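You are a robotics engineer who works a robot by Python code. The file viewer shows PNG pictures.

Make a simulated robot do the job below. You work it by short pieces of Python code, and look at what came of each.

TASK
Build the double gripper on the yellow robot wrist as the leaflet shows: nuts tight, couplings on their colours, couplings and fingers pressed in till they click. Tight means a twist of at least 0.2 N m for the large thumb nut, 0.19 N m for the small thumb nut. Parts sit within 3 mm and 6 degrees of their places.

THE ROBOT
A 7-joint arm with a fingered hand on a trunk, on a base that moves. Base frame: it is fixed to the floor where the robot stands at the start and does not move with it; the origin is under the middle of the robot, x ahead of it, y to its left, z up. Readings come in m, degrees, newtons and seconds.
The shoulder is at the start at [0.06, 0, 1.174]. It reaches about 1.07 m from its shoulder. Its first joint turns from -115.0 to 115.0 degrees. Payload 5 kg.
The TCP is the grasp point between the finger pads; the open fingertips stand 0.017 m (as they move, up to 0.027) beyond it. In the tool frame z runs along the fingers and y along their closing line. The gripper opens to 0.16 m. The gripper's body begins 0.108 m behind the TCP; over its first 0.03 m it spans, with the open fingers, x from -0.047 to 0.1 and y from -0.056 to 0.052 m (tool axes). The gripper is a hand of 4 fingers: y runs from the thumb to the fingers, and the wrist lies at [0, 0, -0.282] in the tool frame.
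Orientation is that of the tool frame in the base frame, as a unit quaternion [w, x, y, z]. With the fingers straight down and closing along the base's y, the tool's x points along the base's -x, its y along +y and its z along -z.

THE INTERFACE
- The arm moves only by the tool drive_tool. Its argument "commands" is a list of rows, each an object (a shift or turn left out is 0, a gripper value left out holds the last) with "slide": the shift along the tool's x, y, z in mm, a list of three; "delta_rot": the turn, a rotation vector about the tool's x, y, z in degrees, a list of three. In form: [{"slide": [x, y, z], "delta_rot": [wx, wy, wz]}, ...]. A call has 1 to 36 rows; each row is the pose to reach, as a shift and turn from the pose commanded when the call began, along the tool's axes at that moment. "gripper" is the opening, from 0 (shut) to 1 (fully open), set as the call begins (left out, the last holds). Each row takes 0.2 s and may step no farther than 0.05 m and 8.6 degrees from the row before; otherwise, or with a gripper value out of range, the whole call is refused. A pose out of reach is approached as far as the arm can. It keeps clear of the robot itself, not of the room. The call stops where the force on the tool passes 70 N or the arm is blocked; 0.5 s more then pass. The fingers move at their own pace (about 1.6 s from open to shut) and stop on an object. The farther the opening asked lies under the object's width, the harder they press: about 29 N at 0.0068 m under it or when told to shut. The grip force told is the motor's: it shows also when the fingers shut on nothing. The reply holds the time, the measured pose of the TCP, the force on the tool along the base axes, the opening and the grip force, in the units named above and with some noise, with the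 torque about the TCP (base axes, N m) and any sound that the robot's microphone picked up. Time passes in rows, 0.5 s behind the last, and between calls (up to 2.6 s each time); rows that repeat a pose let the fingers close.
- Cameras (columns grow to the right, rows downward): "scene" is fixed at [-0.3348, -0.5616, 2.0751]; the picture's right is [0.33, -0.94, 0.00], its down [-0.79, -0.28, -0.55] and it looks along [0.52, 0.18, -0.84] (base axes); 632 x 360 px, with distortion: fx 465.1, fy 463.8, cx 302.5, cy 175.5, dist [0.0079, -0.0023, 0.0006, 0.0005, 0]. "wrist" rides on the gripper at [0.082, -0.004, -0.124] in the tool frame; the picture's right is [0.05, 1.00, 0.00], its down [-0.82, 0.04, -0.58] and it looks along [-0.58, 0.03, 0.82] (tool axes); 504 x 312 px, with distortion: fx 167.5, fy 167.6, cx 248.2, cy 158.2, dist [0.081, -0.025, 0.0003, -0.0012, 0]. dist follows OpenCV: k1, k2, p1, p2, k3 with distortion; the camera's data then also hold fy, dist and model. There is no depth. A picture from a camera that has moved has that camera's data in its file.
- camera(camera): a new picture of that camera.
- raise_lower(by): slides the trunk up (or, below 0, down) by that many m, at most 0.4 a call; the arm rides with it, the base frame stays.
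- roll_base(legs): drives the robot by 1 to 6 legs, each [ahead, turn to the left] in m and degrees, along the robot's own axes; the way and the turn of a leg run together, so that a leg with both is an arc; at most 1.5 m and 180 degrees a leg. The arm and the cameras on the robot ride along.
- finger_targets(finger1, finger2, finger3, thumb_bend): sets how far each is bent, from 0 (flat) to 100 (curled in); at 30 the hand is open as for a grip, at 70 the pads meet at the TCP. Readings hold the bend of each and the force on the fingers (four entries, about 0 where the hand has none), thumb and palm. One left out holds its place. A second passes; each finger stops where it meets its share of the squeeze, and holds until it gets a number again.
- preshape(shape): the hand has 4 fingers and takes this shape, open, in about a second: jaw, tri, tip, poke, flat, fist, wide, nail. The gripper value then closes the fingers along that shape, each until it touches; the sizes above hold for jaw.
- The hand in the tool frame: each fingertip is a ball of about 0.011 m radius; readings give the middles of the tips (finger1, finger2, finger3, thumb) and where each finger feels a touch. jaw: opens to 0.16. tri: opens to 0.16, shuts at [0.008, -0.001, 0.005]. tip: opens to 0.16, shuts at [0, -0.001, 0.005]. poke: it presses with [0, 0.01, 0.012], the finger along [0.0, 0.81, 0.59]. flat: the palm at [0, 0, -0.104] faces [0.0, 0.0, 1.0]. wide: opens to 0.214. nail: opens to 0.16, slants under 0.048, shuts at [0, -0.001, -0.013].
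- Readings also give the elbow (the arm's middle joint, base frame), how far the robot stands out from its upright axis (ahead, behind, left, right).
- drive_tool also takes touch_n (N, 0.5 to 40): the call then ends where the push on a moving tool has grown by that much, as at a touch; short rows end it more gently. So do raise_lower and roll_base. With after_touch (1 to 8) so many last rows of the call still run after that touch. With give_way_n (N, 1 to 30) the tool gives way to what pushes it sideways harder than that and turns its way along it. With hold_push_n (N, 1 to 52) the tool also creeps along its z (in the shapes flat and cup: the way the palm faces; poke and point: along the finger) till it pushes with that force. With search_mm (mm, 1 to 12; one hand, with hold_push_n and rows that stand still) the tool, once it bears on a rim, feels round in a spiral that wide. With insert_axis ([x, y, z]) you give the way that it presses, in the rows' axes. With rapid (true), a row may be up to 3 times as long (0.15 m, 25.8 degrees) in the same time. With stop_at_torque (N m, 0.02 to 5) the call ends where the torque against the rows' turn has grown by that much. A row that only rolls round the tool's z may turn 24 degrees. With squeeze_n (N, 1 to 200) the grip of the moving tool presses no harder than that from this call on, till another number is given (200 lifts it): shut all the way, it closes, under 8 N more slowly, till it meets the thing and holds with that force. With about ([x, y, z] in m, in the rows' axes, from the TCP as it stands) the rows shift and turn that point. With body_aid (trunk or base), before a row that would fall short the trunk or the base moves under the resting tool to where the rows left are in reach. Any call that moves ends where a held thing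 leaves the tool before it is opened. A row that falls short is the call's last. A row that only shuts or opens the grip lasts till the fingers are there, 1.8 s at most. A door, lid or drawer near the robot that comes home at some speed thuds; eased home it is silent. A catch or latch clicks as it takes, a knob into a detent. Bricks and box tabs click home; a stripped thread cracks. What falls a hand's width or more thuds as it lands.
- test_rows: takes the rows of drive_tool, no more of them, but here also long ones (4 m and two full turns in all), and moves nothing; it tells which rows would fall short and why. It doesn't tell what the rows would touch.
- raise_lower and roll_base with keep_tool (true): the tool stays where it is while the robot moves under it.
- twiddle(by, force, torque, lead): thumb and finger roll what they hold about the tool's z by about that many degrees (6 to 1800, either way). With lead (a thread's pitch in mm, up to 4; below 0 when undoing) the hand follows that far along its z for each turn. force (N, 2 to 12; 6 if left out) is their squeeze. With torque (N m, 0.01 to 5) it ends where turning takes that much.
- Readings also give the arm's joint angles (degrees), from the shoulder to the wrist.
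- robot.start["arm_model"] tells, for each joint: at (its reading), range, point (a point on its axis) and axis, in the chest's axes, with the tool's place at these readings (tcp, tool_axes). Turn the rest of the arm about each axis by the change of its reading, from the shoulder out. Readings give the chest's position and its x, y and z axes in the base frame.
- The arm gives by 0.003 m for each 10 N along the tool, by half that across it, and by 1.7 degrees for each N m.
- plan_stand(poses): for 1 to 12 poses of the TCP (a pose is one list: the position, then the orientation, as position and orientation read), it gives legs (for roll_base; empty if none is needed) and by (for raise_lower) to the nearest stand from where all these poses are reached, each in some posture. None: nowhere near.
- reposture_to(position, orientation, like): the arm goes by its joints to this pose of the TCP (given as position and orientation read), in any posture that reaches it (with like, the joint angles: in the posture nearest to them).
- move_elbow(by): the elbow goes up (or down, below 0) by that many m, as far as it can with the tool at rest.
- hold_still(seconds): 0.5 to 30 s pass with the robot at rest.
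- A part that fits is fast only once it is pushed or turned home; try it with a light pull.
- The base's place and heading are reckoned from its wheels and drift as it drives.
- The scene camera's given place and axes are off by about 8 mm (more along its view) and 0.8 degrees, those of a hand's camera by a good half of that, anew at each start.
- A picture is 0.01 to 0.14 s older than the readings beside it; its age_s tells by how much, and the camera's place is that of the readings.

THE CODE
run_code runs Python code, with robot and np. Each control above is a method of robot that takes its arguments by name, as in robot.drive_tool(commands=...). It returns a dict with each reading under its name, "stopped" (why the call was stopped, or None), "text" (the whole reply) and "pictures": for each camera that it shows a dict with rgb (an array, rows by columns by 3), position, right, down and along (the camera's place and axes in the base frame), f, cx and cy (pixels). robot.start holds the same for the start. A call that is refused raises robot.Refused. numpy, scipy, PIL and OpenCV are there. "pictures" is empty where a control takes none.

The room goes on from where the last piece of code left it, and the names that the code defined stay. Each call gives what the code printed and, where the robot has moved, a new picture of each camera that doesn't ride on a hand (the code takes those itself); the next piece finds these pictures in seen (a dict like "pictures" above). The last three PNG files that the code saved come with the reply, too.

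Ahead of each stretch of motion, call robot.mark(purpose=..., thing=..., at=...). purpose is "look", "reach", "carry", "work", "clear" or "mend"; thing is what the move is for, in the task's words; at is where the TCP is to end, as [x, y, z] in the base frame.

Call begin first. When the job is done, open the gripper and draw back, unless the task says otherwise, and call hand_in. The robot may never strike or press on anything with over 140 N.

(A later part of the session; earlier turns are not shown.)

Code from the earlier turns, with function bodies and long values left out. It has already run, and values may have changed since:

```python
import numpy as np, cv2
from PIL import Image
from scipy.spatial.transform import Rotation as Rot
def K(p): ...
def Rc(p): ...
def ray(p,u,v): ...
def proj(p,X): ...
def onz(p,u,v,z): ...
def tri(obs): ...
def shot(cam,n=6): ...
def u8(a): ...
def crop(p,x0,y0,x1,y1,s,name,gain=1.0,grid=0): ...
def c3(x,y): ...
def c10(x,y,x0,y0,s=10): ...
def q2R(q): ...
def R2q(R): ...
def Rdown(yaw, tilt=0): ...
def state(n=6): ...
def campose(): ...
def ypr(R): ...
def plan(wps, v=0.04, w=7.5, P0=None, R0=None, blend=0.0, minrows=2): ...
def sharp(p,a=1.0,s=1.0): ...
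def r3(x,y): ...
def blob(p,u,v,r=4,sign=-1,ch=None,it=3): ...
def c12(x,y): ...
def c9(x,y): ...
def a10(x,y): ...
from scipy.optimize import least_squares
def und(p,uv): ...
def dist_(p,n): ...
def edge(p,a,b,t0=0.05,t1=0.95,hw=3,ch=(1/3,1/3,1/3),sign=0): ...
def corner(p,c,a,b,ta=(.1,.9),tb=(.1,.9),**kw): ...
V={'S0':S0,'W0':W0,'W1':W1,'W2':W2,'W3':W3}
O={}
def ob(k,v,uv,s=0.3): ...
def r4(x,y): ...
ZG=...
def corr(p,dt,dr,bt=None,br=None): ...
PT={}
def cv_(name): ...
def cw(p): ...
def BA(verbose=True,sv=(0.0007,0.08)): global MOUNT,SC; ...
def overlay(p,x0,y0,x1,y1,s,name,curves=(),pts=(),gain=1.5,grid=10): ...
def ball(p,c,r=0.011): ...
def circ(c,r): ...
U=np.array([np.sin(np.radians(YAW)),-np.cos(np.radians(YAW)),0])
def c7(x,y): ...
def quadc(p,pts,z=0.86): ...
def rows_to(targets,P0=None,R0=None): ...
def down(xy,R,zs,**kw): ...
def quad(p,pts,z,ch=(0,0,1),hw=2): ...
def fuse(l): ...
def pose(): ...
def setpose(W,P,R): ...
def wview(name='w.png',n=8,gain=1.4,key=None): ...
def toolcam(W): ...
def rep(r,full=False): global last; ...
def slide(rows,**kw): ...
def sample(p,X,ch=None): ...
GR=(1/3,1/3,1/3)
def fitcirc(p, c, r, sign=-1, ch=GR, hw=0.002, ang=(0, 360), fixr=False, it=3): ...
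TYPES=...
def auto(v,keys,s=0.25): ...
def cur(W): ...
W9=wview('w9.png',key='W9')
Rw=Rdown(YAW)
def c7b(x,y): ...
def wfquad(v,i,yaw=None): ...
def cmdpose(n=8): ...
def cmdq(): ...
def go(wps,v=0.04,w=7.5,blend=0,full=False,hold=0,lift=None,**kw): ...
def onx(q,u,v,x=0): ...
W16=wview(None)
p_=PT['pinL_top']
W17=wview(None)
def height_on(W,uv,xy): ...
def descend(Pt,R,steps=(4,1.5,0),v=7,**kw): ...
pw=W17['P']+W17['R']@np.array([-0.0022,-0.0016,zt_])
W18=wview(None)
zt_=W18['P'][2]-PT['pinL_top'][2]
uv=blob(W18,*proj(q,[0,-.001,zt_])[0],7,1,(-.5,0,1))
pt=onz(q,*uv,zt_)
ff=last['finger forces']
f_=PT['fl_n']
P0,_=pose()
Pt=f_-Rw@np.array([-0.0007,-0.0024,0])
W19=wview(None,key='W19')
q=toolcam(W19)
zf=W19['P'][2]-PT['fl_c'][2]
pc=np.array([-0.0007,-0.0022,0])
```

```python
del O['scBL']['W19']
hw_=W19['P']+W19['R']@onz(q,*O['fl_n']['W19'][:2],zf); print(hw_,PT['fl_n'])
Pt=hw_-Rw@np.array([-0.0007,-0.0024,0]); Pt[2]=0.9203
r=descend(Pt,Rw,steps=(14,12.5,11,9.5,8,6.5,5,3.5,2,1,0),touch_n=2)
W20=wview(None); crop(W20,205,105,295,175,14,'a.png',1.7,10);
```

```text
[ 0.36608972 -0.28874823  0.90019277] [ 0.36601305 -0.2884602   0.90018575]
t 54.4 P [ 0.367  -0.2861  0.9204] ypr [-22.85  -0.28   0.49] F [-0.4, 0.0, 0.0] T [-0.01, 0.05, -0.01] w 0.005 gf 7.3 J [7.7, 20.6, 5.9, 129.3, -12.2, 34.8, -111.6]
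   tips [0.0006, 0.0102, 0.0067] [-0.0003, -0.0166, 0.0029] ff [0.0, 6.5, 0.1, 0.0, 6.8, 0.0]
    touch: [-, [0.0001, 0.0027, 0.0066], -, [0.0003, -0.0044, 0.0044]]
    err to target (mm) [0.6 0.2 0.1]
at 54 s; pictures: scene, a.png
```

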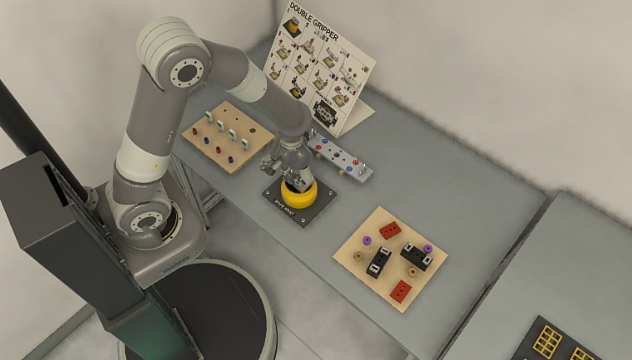

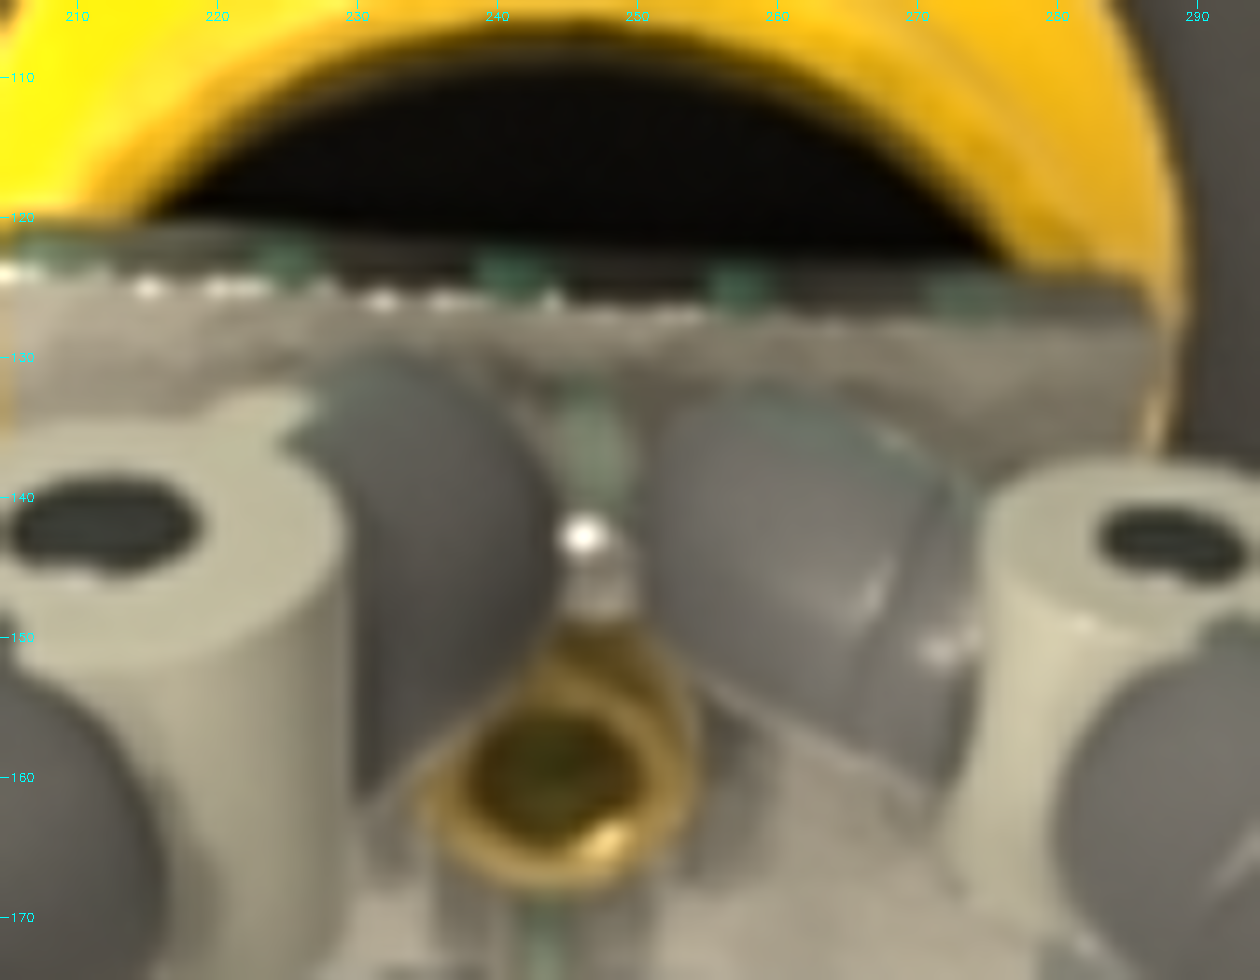

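```python
robot.mark(purpose='clear',thing='second dowel pin',at=[0.367,-0.286,0.965])
r=slide([[0,0,0],[0,0,0],[0,0,-3],[0,0,-11],[0,0,-26],[0,0,-40],[0,0,-46]],gripper=0.15)
W21=wview('w21.png',key='W21')
pc_=(PT['ph_l']+PT['ph_r']+PT['ph_n']+PT['ph_f'])/4; d=(PT['redL']+PT['blueL']-PT['redR']-PT['blueR']); yp=np.degrees(np.arctan2(d[1],d[0]))-90; print(pc_,yp)
robot.mark(purpose='reach',thing='cross plate',at=[pc_[0],pc_[1],0.83])
r=rep(robot.preshape(shape='jaw'))
Rp=Rdown(yp-90)
r=go([(np.array([pc_[0]-0.02,pc_[1]+0.008,0.955]),Rdown(yp-80)),(np.array([pc_[0],pc_[1],0.895]),Rp)],blend=1.0,gripper=0.5)
W22=wview('w22.png',key='W22')
```

```text
t 57.3 P [ 0.3668 -0.286   0.9676] ypr [-22.79  -0.28   0.48] F [-0.5, 0.0, -1.1] T [-0.01, -0.01, -0.04] w 0.0241 gf 0.1 J [8.6, 14.6, 6.8, 128.4, -13.2, 42.9, -114.9]
   tips [0.0, 0.0224, 0.0059] [-0.0004, -0.026, 0.0036] ff [0.0, 0.0, 0.0, 0.0, 0.0, 0.0]
[ 0.55425779 -0.37060782  0.8288876 ] -23.53906247897028
t 58.2 P [ 0.366  -0.2858  0.9669] ypr [-22.81  -0.26   0.47] F [0.4, 0.9, -1.3] T [0.02, -0.01, 0.0] w 0.1591 gf 0.2 J [8.7, 14.6, 6.7, 128.4, -13.2, 42.9, -114.9]
   tips [0.0005, 0.088, 0.0072] [0.0005, -0.0888, 0.0065] ff [0.1, 0.0, 0.0, 0.1, 0.1, 0.0]
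t 61.7 P [ 0.5553 -0.3692  0.8945] ypr [-1.1361e+02 -9.0000e-02 -2.9000e-01] F [0.8, -0.4, 0.5] T [0.04, -0.01, 0.02] w 0.08 gf 0.1 J [-11.6, 45.1, -12.3, 89.9, -2.6, 54.3, -32.3]
   tips [-0.0004, 0.0504, 0.0058] [-0.0001, -0.0533, 0.0041] ff [0.1, 0.0, 0.0, 0.0, 0.1, 0.0]
    err to target (mm) [ 1.   1.5 -0.5]
at 62 s; pictures: scene, w21.png, w22.png
```

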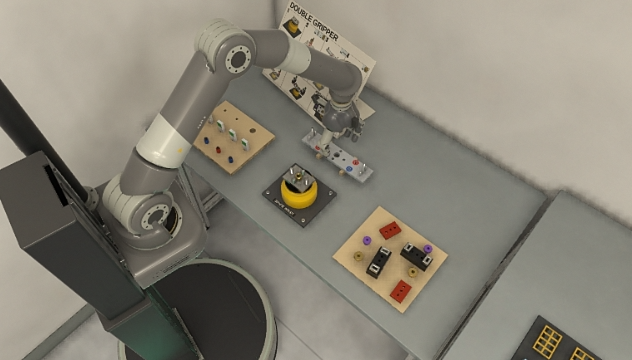

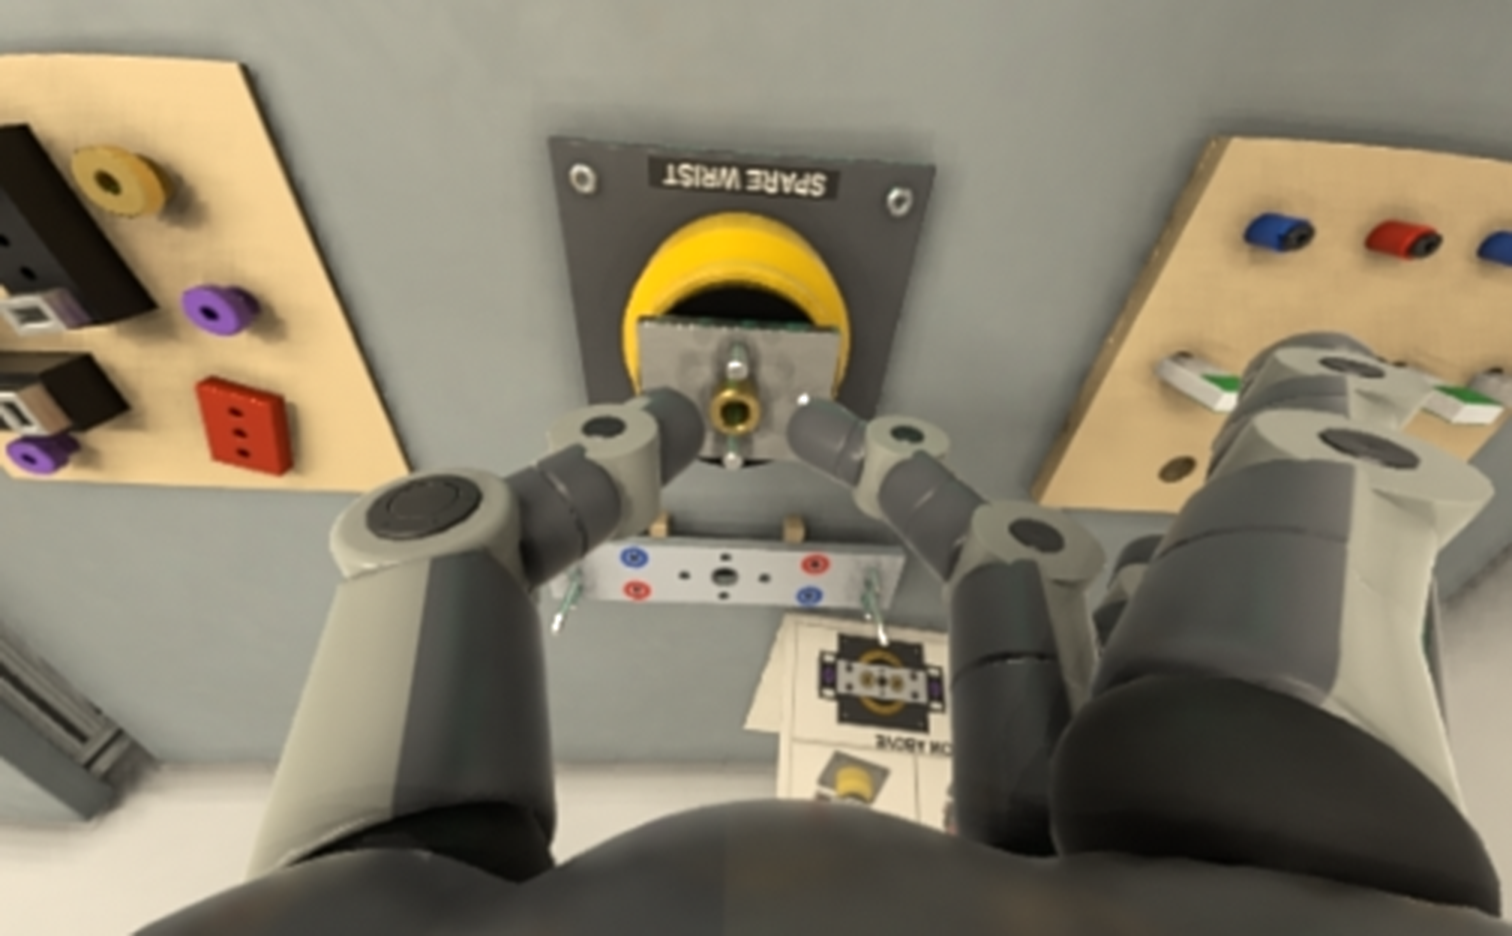

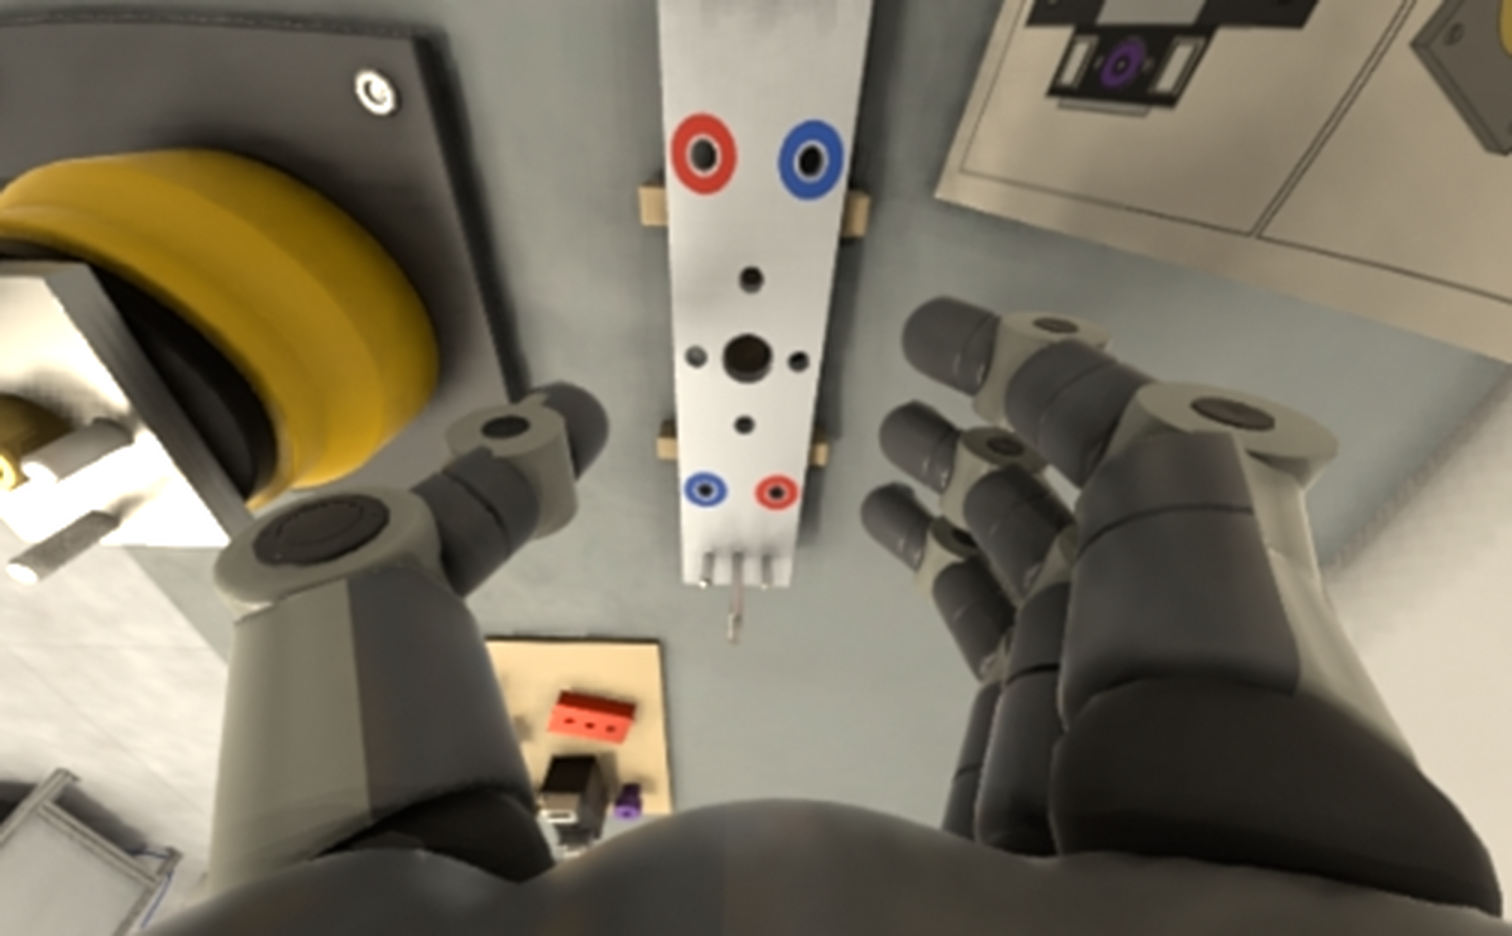

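```python
TYPES.update({k:(.0102,)+TYPES[k][1:] for k in('redL','redR','blueL','blueR')})
auto('W22',['ph_n','ph_l','ph_r','ph_f','redL','redR','blueL','blueR','scBL']); auto('W21',['scNL','scNR','ph_l','ph_r'])
ob('lfBR','W22',corner(W22,c3(935,196),c3(1250,292),c3(1000,10),hw=2.5),.4)
ob('tR_NL','W21',corner(W21,c3(239,63),c3(10,54),c3(405,465),ch=(1,0,0),hw=2),.4)
BA(verbose=['fl','ph','red','blue'],sv=(0.0006,0.1))
def ortho(p,c,e1,e2,z,hu,hv,s,name,gain=1.4,grid=10,draw=None):
    # picture: right = e1, up = e2, s px per mm
    a=(np.arange(int(2*hu*s))+.5)/s-hu; b=hv-(np.arange(int(2*hv*s))+.5)/s
    X=np.array([c[0],c[1],z])+a[None,:,None]*e1/1e3+b[:,None,None]*e2/1e3
    im=u8(sample(p,X)*gain).copy()
    for x in range(-int(hu//grid)*grid,int(hu)+1,grid):
        X_=int((x+hu)*s); cv2.line(im,(X_,0),(X_,8),(0,255,255),1); cv2.putText(im,str(x),(X_-10,20),0,0.4,(0,255,255),1)
        for y in range(-int(hv//grid)*grid,int(hv)+1,grid): cv2.circle(im,(X_,int((hv-y)*s)),1,(0,255,255),-1)
    for y in range(-int(hv//grid)*grid,int(hv)+1,grid): cv2.putText(im,str(y),(2,int((hv-y)*s)+4),0,0.4,(0,255,255),1)
    if draw:
        for C,col in draw:
            C=np.atleast_2d(C)-np.array([c[0],c[1],z]); uv=np.c_[(C@e1*1e3+hu)*s,(hv-C@e2*1e3)*s]-.5; cv2.polylines(im,[np.round(uv*16).astype(np.int32)],False,col,1,cv2.LINE_AA,4)
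    if name: Image.fromarray(im).save(name)
    return im
def axes(y): return np.array([np.sin(np.radians(y)),-np.cos(np.radians(y)),0]),np.array([np.cos(np.radians(y)),np.sin(np.radians(y)),0])
pc_=(PT['ph_l']+PT['ph_r']+PT['ph_n']+PT['ph_f'])/4; d=(PT['redL']+PT['blueL']-PT['redR']-PT['blueR']); yp=np.degrees(np.arctan2(d[1],d[0]))-90; print(pc_,yp)
Up,Vp=axes(yp)
for k in ZG['plate']: print(k,np.round([(PT[k]-pc_)@Up*1e3,(PT[k]-pc_)@Vp*1e3],1))
ortho(cv_('W22'),pc_,Up,Vp,pc_[2],145,50,5.5,'a.png',1.2)
d=PT['fl_f']-PT['fl_n']; yf=np.degrees(np.arctan2(d[1],d[0])); d=PT['scNL']-PT['scNR']; print('yaw flange',yf,np.degrees(np.arctan2(d[1],d[0]))-90); d=PT['scBL']-PT['scNL']; print(np.degrees(np.arctan2(d[1],d[0])))
Uf,Vf=axes(yf)
ortho(cv_('W14'),PT['fl_c'],Uf,Vf,PT['fl_c'][2],55,45,10,'b.png',1.4)
crop(W9,380,0,504,180,7,'c.png',1.5,10);
```

```text
ph_n d [-0.5 -0.7] r 4.37 e 0.21
ph_l d [-0.4 -0.6] r 4.35 e 0.22
ph_r d [-0.3 -0.6] r 4.31 e 0.37
ph_f d [ 0.1 -0.7] r 4.07 e 0.29
redL d [-0.2 -0.3] r 10.24 e 0.25
redR d [-0.6 -0.9] r 10.42 e 0.53
blueL d [-0.4 -0.4] r 10.18 e 0.27
blueR d [-0.5 -0.7] r 10.14 e 0.51
scBL d [-1.  -0.3] r 5.01 e 0.23
scNL d [0.1 0.1] r 5.67 e 0.38
scNR d [-0.5 -0.4] r 5.56 e 0.25
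ph_l d [-0.4 -0.6] r 3.97 e 0.54
ph_r d [-0.7 -1. ] r 3.8 e 0.41
cost 44.0 mount mm [0.6 4.5 1.8] +- [0.4 0.6 0.7] deg [ 0.01 -0.17  0.33] +- [0.08 0.07 0.07] tool-frame mm [-4.7  0.9 -1.2]
S0 27 rms 0.21   []
W0 22 rms 0.23 [ 1.3 -3.4  0. ] [-0.05  0.02 -0.4 ] []
W1 28 rms 0.15 [0.4 0.2 0.3] [ 0.04 -0.05  0.03] []
W2 2 rms 0.02 [ 0.   0.1 -0. ] [ 0.02 -0.01 -0.01] []
W3 16 rms 0.18 [-0.3 -0.4 -0.1] [-0.05  0.06 -0.  ] []
W4 7 rms 0.18 [-0.1  0.2  0.5] [ 0.01 -0.02  0.06] []
W5 7 rms 0.34 [ 0.1 -0.2 -0.6] [-0.05  0.02 -0.03] [('pinR_top', [0.4, 0.9])]
W7 6 rms 0.27 [-0.5  0.4  0.7] [ 0.02  0.01 -0.02] [('pinR_top', [0.8, 0.4])]
W8 15 rms 0.13 [-0.1 -0.3  0.3] [-0.02 -0.03 -0.04] []
W9 9 rms 0.09 [-0.1 -0.2 -0.1] [-0.03  0.02 -0.05] []
W11 7 rms 0.52 [ 0.3 -0.1 -0.3] [ 0.01 -0.02  0.01] [('pinR_top', [-0.4, -1.3]), ('pinL_top', [1.0, 0.9])]
W14 14 rms 0.22 [ 0.3 -0.1 -0. ] [-0.02 -0.01  0.01] [('scBR', [-0.2, -1.0])]
W19 3 rms 0.1 [0.  0.  0.1] [ 0.01 -0.01  0.01] []
W16 4 rms 0.11 [-0.6  0.4 -0.3] [0.01 0.07 0.  ] []
W21 5 rms 0.11 [ 0.3  0.  -0.2] [ 0.01 -0.05  0.07] []
W22 10 rms 0.1 [ 0.2  0.2 -0.4] [ 0.03 -0.03 -0.02] []
ph_c [ 0.5541 -0.3703  0.829 ] [0.7 0.9 0.9]
ph_n [ 0.5358 -0.3624  0.829 ] [0.5 0.5 0.9]
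ph_f [ 0.573  -0.3789  0.829 ] [0.5 0.5 0.9]
ph_l [ 0.5665 -0.3432  0.829 ] [0.5 0.5 0.9]
ph_r [ 0.5425 -0.3982  0.829 ] [0.5 0.5 0.9]
redL [ 0.5653 -0.3035  0.8291] [0.5 0.4 0.9]
blueL [ 0.5965 -0.3171  0.8291] [0.5 0.5 0.9]
redR [ 0.5438 -0.4381  0.8291] [0.6 0.6 0.9]
blueR [ 0.5127 -0.4245  0.829 ] [0.5 0.6 0.9]
fl_c [ 0.3849 -0.2966  0.9003] [0.4 0.5 1. ]
fl_n [ 0.3661 -0.2886  0.9003] [0.4 0.4 1. ]
fl_f [ 0.4037 -0.3048  0.9003] [0.4 0.4 1. ]
[ 0.55443911 -0.37070295  0.8290037 ] -23.515959168197952
ph_c [-0.2 -0.5]
ph_n [ -0.1 -20.4]
ph_f [ 0.2 20.3]
ph_l [-30.    0.1]
ph_r [30.   0.1]
redL [-65.9 -16.9]
blueL [-65.9  17.2]
redR [66.  17.2]
blueR [ 66.  -16.8]
yaw flange -23.298580627023075 -23.51631021695043
-23.44558526013776
at 62 s; pictures: a.png, b.png, c.png
```

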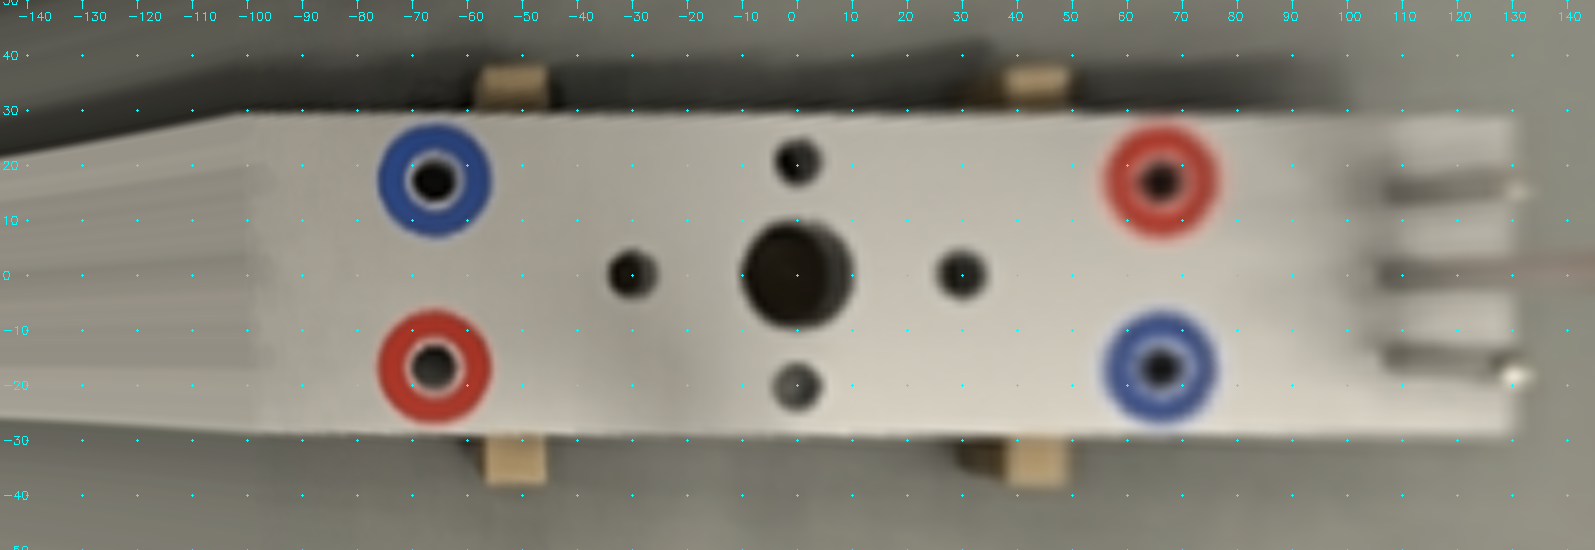

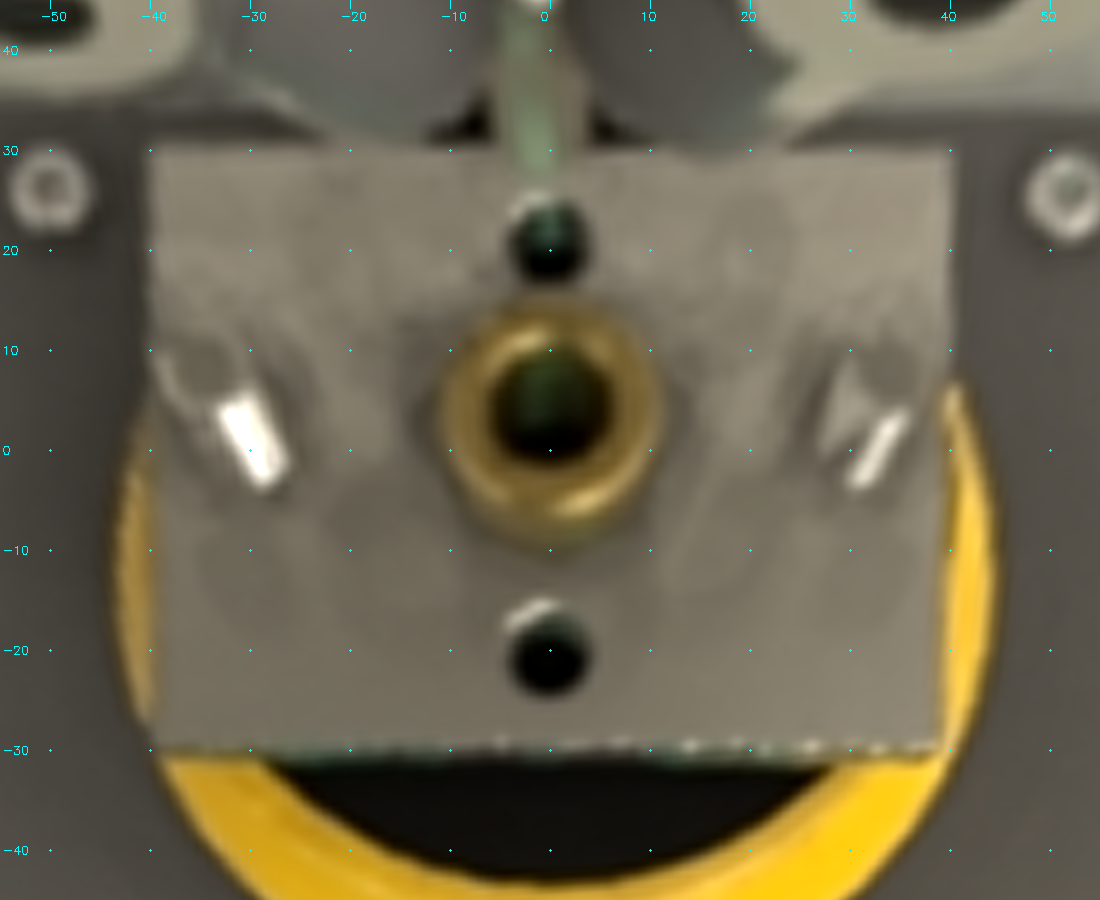

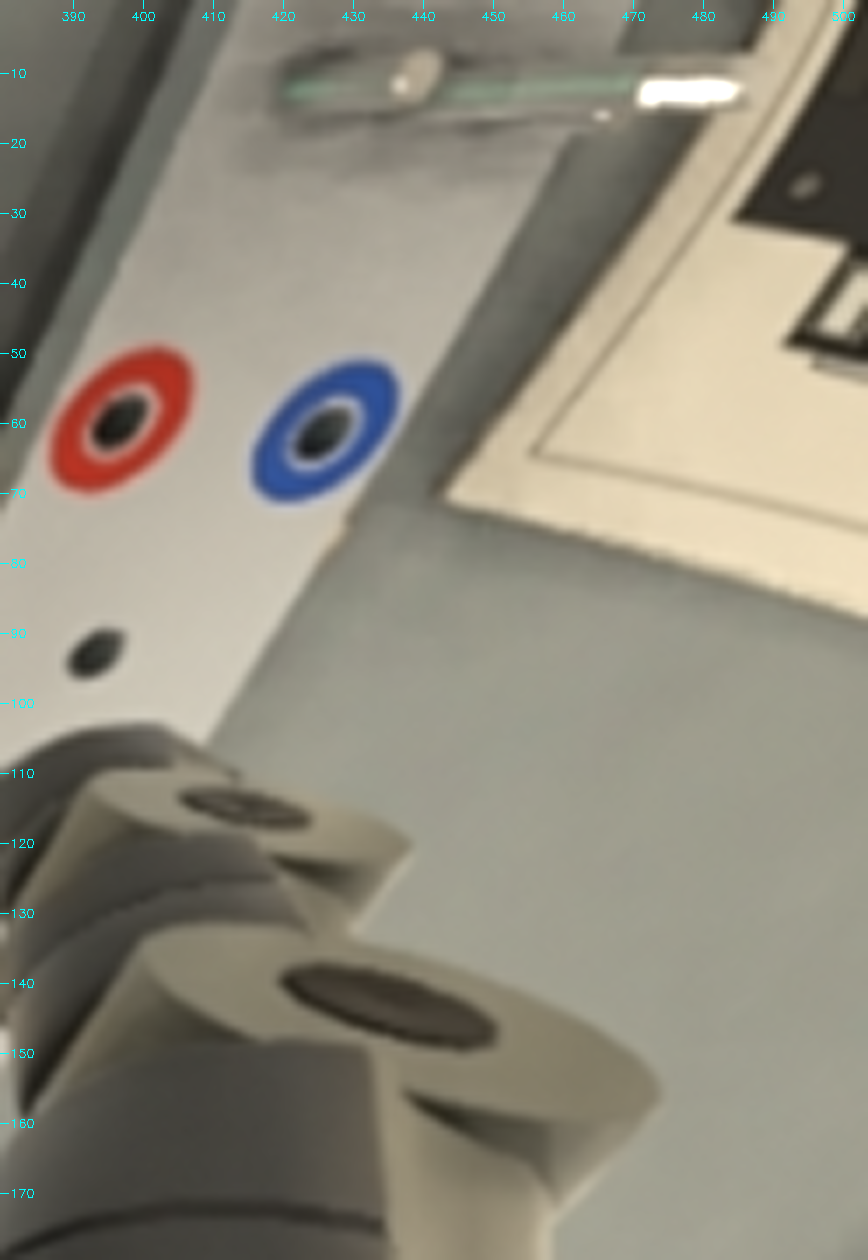

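```python
Rp=Rdown(yp-90); Pt=pc_-Rp@np.array([0,-0.001,0]); Pt[2]=0.8292
r=descend(Pt,Rp,steps=(10,5,1.5,0),v=14,touch_n=4)
r=slide([[0,0,0]]*6,gripper=0,squeeze_n=26)
print(last['fingertips'])
W23=wview('w23.png')
```

```text
t 64.9 P [ 0.556  -0.3713  0.8292] ypr [-1.135e+02 -1.100e-01 -2.200e-01] F [-0.3, 0.0, 0.8] T [0.03, 0.0, -0.02] w 0.08 gf 0.0 J [-10.3, 51.6, -10.7, 88.9, 0.1, 47.6, -31.1]
   tips [-0.0004, 0.0504, 0.0058] [-0.0001, -0.0533, 0.0041] ff [0.0, 0.0, 0.1, 0.0, 0.0, 0.1]
    err to target (mm) [ 0.6 -0.2 -0. ]
t 67.5 P [ 0.5559 -0.3713  0.829 ] ypr [-1.1351e+02 -8.0000e-02 -1.5000e-01] F [-0.8, 0.6, 0.7] T [-0.01, -0.06, -0.04] w 0.0527 gf 26.1 J [-10.3, 51.6, -10.7, 89.0, 0.2, 47.5, -31.0]
   tips [-0.0008, 0.0361, 0.0063] [-0.0005, -0.0384, 0.0033] ff [8.5, 7.7, 7.6, 0.1, 25.0, 0.0]
    mean force: [-0.17, -0.02, 0.02]
    touch: [[0.0299, 0.0284, 0.006], [0.0002, 0.0283, 0.0057], [-0.0298, 0.0282, 0.0059], [-0.0001, -0.0301, 0.0044]]
[[0.0307, 0.0362, 0.0057], [-0.0008, 0.0361, 0.0063], [-0.0295, 0.0363, 0.0057], [-0.0005, -0.0384, 0.0033]]
at 68 s; pictures: scene, w23.png
```

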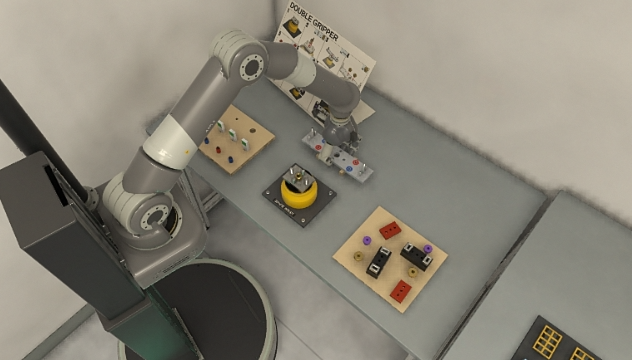

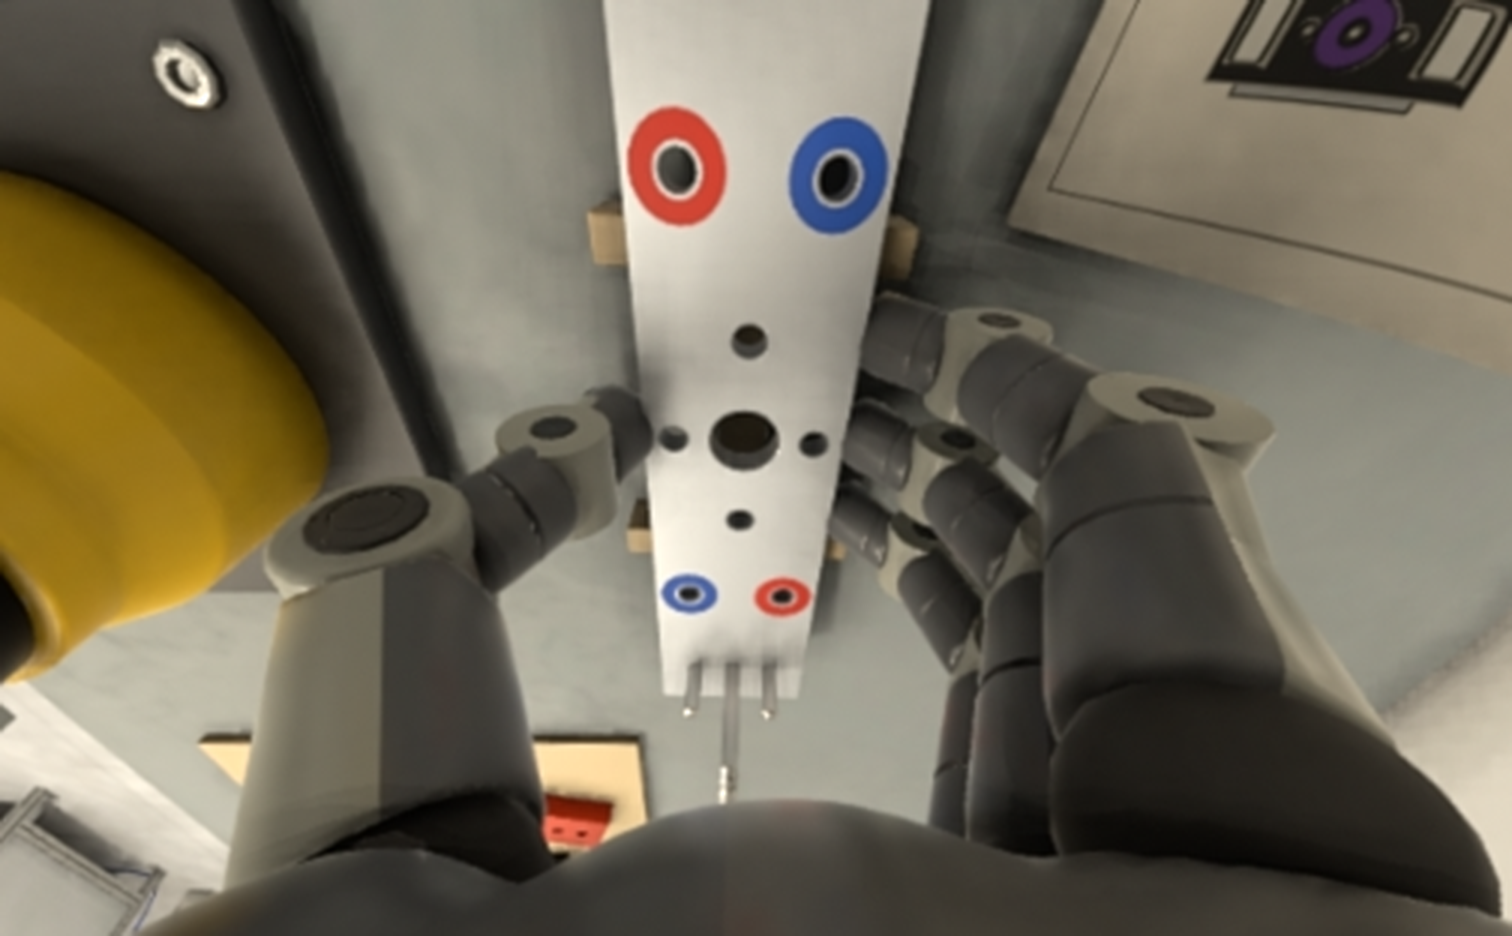

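```python
PL={'ph_n':(0,-20.4,.0043),'ph_f':(0,20.4,.0043),'ph_l':(-30,0,.0043),'ph_r':(30,0,.0043),'redL':(-66,-17,.0102),'blueL':(-66,17,.0102),'redR':(66,17,.0102),'blueR':(66,-17,.0102)}
def subcam(q,c,R):
    # the camera expressed in a frame with origin c and axes R
    s=dict(q); s['position']=R.T@(q['position']-c); s['right'],s['down'],s['along']=(R.T@Rc(q)).T; return s
def platepose(q,c,R,keys=None,it=2,pr=True):
    keys=keys or list(PL)
    for i in range(it):
        s=subcam(q,c,R); X=[];uv=[];wt=[]
        for k in keys:
            a,b,r=PL[k]; x=np.array([a,b,0])/1e3; cc,rr,e=fitcirc(s,x,r,*TYPES[k][1:],hw=0.003 if i==0 else .0015); X.append(x); uv.append(proj(s,cc)[0]); wt.append(1 if r>.01 else .6)
        X=np.array(X);uv=np.array(uv);wt=np.array(wt)[:,None]
        f=lambda x:((proj(s,X@Rot.from_rotvec(x[3:]).as_matrix().T+x[:3])-uv)*wt).ravel()
        so=least_squares(f,np.zeros(6),x_scale=1e-3,loss='soft_l1',f_scale=.3); c=c+R@so.x[:3]; R=R@Rot.from_rotvec(so.x[3:]).as_matrix()
    if pr: print('   plate fit rms',np.sqrt(np.mean(so.fun**2)).round(2))
    return c,R
Rpl=np.c_[Up,Vp,[0,0,1]]
c_t,R_t=platepose(toolcam(W23),W23['R'].T@(pc_-W23['P']),W23['R'].T@Rpl); R_t0=R_t
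print(c_t.round(4),Rot.from_matrix(W23['R']@R_t).as_euler('ZYX',degrees=True).round(2))
yf=-23.42; Uf,Vf=axes(yf); Rfl=np.c_[Uf,Vf,[0,0,1]]; FC=(PT['fl_c']+PT['fl_n']+PT['fl_f'])/3
Rt=Rdown(yf-90); Pt=FC-Rt@c_t; Pt[2]=0.946
robot.mark(purpose='carry',thing='cross plate',at=[Pt[0],Pt[1],0.91])
P0,_=pose()
r=go([(P0+[-0.005,0.002,0.128],Rp),(Pt+[0.02,-0.008,0.014],Rt),(Pt,Rt)],blend=1.0,v=0.03,lift=[1.5,5,12,24])
W24=wview('w24.png',key='W24')
c_t,R_t=platepose(toolcam(W24),c_t,R_t); print(c_t.round(4),Rot.from_matrix(W24['R']@R_t).as_euler('ZYX',degrees=True).round(2),(W24['P']+W24['R']@c_t-FC).round(4))
```

```text
plate fit rms 0.03
[-0.0007 -0.0011 -0.0002] [-1.136e+02 -1.000e-01  2.200e-01]
t 71.2 P [ 0.3869 -0.2963  0.9457] ypr [-1.1352e+02 -1.0000e-02  4.0000e-02] F [-0.8, 0.2, -4.9] T [0.0, -0.01, -0.03] w 0.0522 gf 26.4 J [-10.7, 19.9, -13.6, 125.2, -3.0, 41.4, -31.7]
   tips [-0.0008, 0.0361, 0.0063] [-0.0005, -0.0384, 0.0033] ff [8.4, 7.6, 7.9, 0.0, 24.2, 0.0]
    touch: [[0.0305, 0.028, 0.0068], [0.0001, 0.0282, 0.0056], [-0.0301, 0.0277, 0.0061], [-0.0003, -0.0301, 0.004]]
    err to target (mm) [ 0.7  0.2 -0.3]
   plate fit rms 0.1
[-0.0007 -0.0011 -0.0001] [-1.1358e+02  5.0000e-02 -2.5000e-01] [0.0007 0.0002 0.0455]
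at 71 s; pictures: scene, w24.png
```

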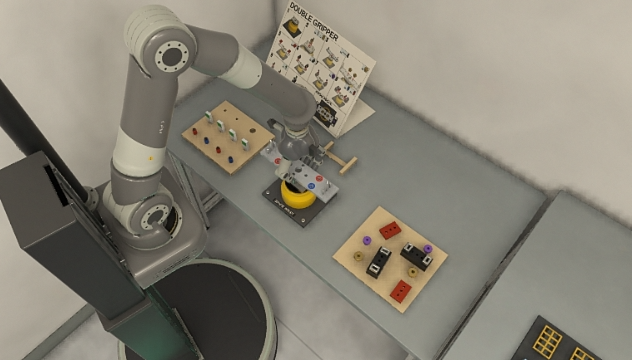

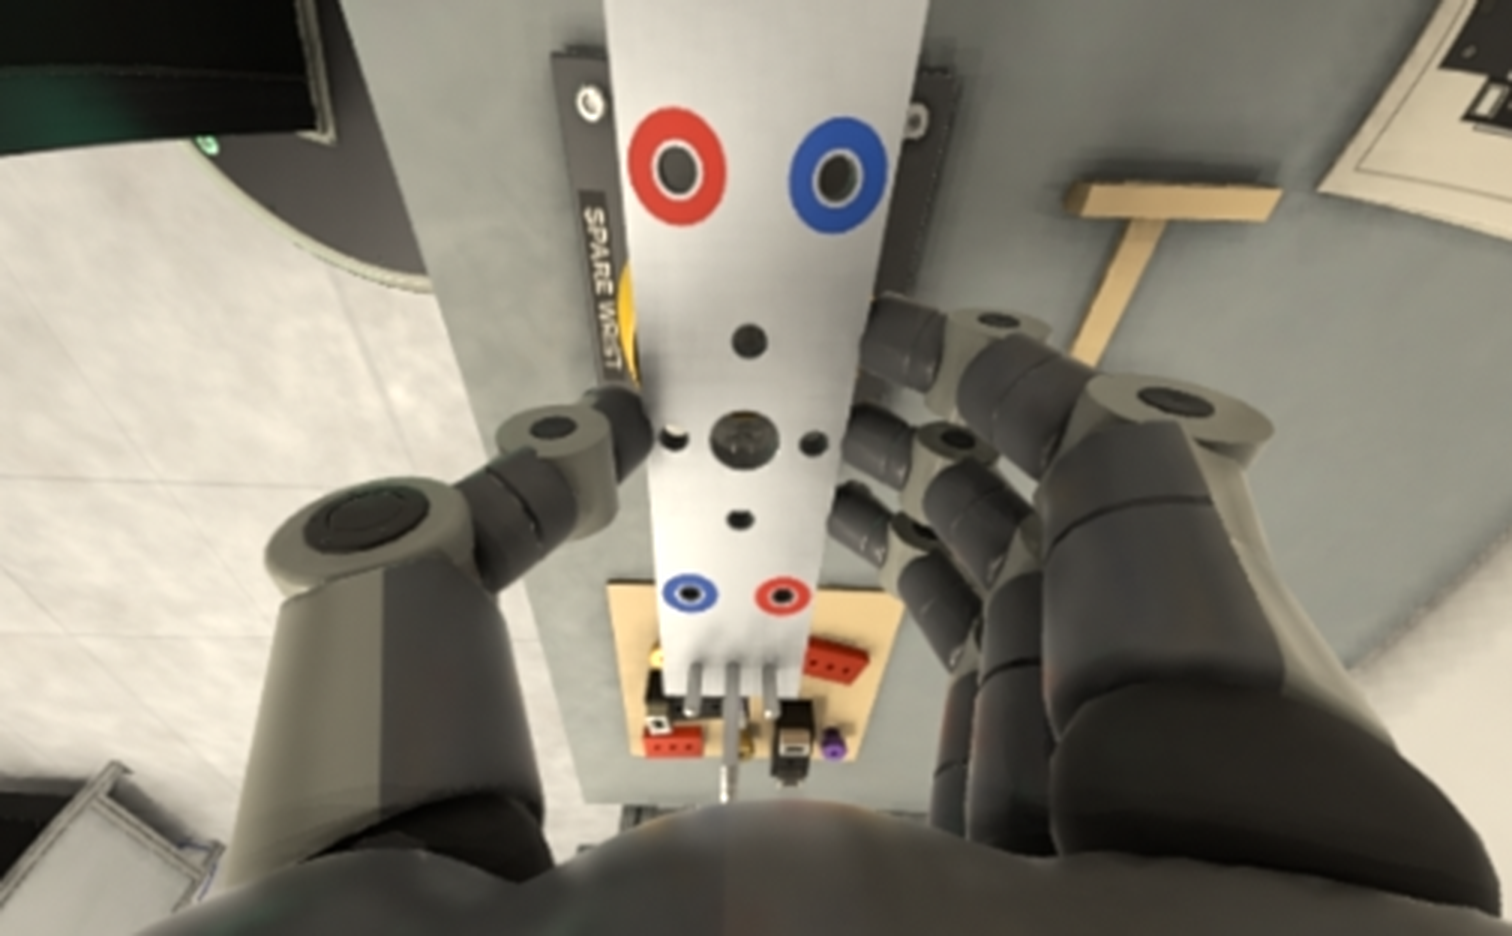

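```python
q=cw(W24); c,rr,e=fitcirc(q,PT['scNL'],.0055,1,GR,hw=.002); print('screw d',((c-PT['scNL'])*1e3).round(1),rr)
for n in('W8','W9'):
    c2,rr,e=fitcirc(cv_(n),PT['scNL'],.0055,1,GR,hw=.002); print(n,((c2-PT['scNL'])*1e3).round(1))
Pt=FC-Rt@c_t-[0.0004,0.0001,0]; Pt[2]=0.9065
r=descend(Pt,Rt,steps=(28,26.5,25,23.5,22,20.5,19,17.5,16,14.5,13,11.5,10,8,6,4,3,2,1,0),v=6,touch_n=5)
W25=wview('w25.png')
```

```text
screw d [0.8 0.1 0. ] 0.005104237599685569
W8 [ 0.4 -0.2  0. ]
W9 [-0.2 -0.2  0. ]
t 75.7 P [ 0.3866 -0.2976  0.9104] ypr [-1.1354e+02 -1.1000e-01 -1.0000e-02] F [0.0, 0.0, -1.5] T [0.01, -0.02, 0.01] w 0.0522 gf 25.5 J [-10.8, 24.7, -13.8, 125.5, 1.7, 35.9, -33.0]
   tips [-0.0008, 0.0361, 0.0063] [-0.0005, -0.0384, 0.0033] ff [8.5, 7.7, 7.8, 0.0, 24.1, 0.1]
    touch: [[0.0301, 0.0274, 0.0071], [-0.0001, 0.0281, 0.0055], [-0.0295, 0.0281, 0.0063], [-0.0001, -0.03, 0.0038]]
    stopped in row 20: the force on the tool changed by as much as was asked; the commanded pose now lies on the row's line, as far along as the tool got
    err to target (mm) [ 0.8 -1.   3.9]
at 76 s; pictures: scene, w25.png
```

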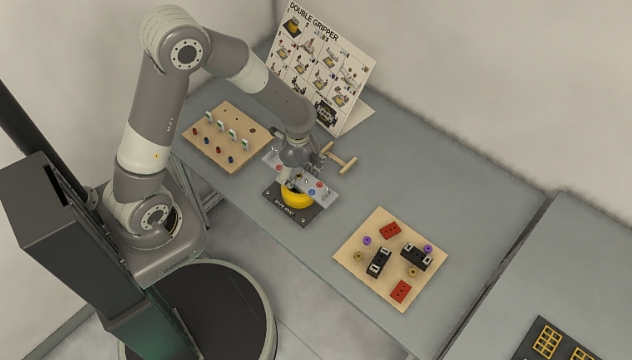

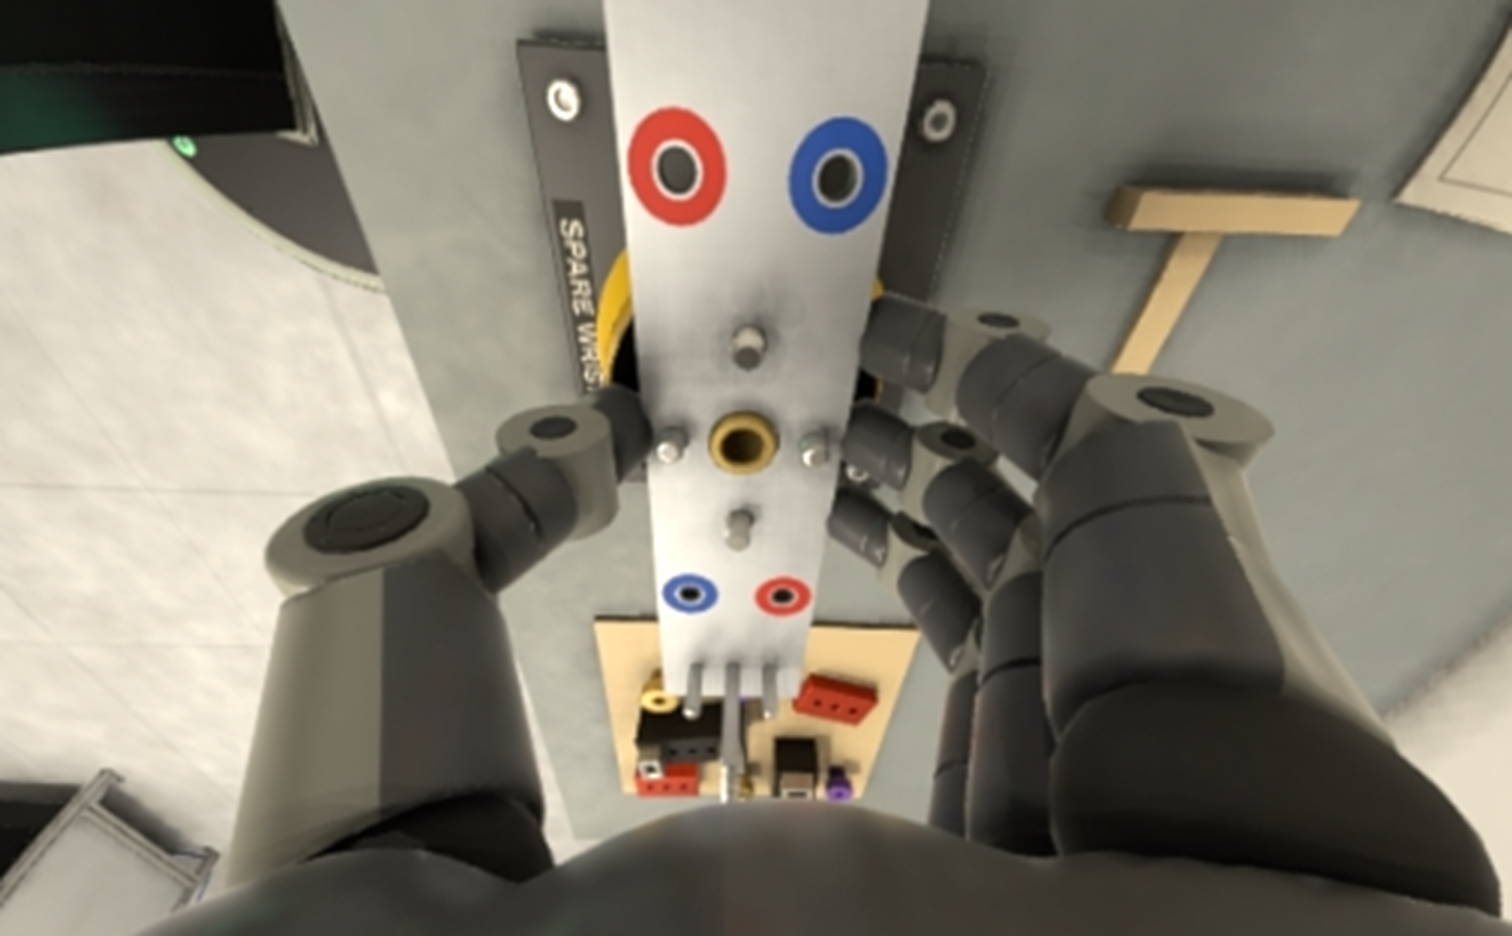

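```python
robot.mark(purpose='clear',thing='cross plate',at=[0.386,-0.297,0.99])
r=slide([[0,0,0],[0,0,0],[0,0,-3],[0,0,-12],[0,0,-30],[0,0,-55],[0,0,-75],[0,0,-85]],gripper=0.47)
W26=wview('w26.png',key='W26')
TRc=(PT['tR_FL']+PT['tR_NL'])/2+U*0.126; print(TRc)
crop(W21,0,15,120,170,8,'a.png',1.5,10); crop(W9,195,190,310,270,12,'b.png',1.5,10);
```

```text
t 78.6 P [ 0.387  -0.2965  0.9953] ypr [-1.1348e+02 -1.1000e-01 -4.0000e-02] F [-0.2, -0.2, 0.0] T [-0.02, -0.02, -0.06] w 0.0747 gf 0.0 J [-13.3, 14.5, -16.3, 123.5, -7.3, 49.7, -32.4]
   tips [-0.0001, 0.0475, 0.0066] [-0.0009, -0.0501, 0.0036] ff [0.0, 0.0, 0.0, 0.0, 0.1, 0.1]
[ 0.2688666  -0.61784236  0.80669578]
at 79 s; pictures: scene, w26.png, a.png, b.png
```

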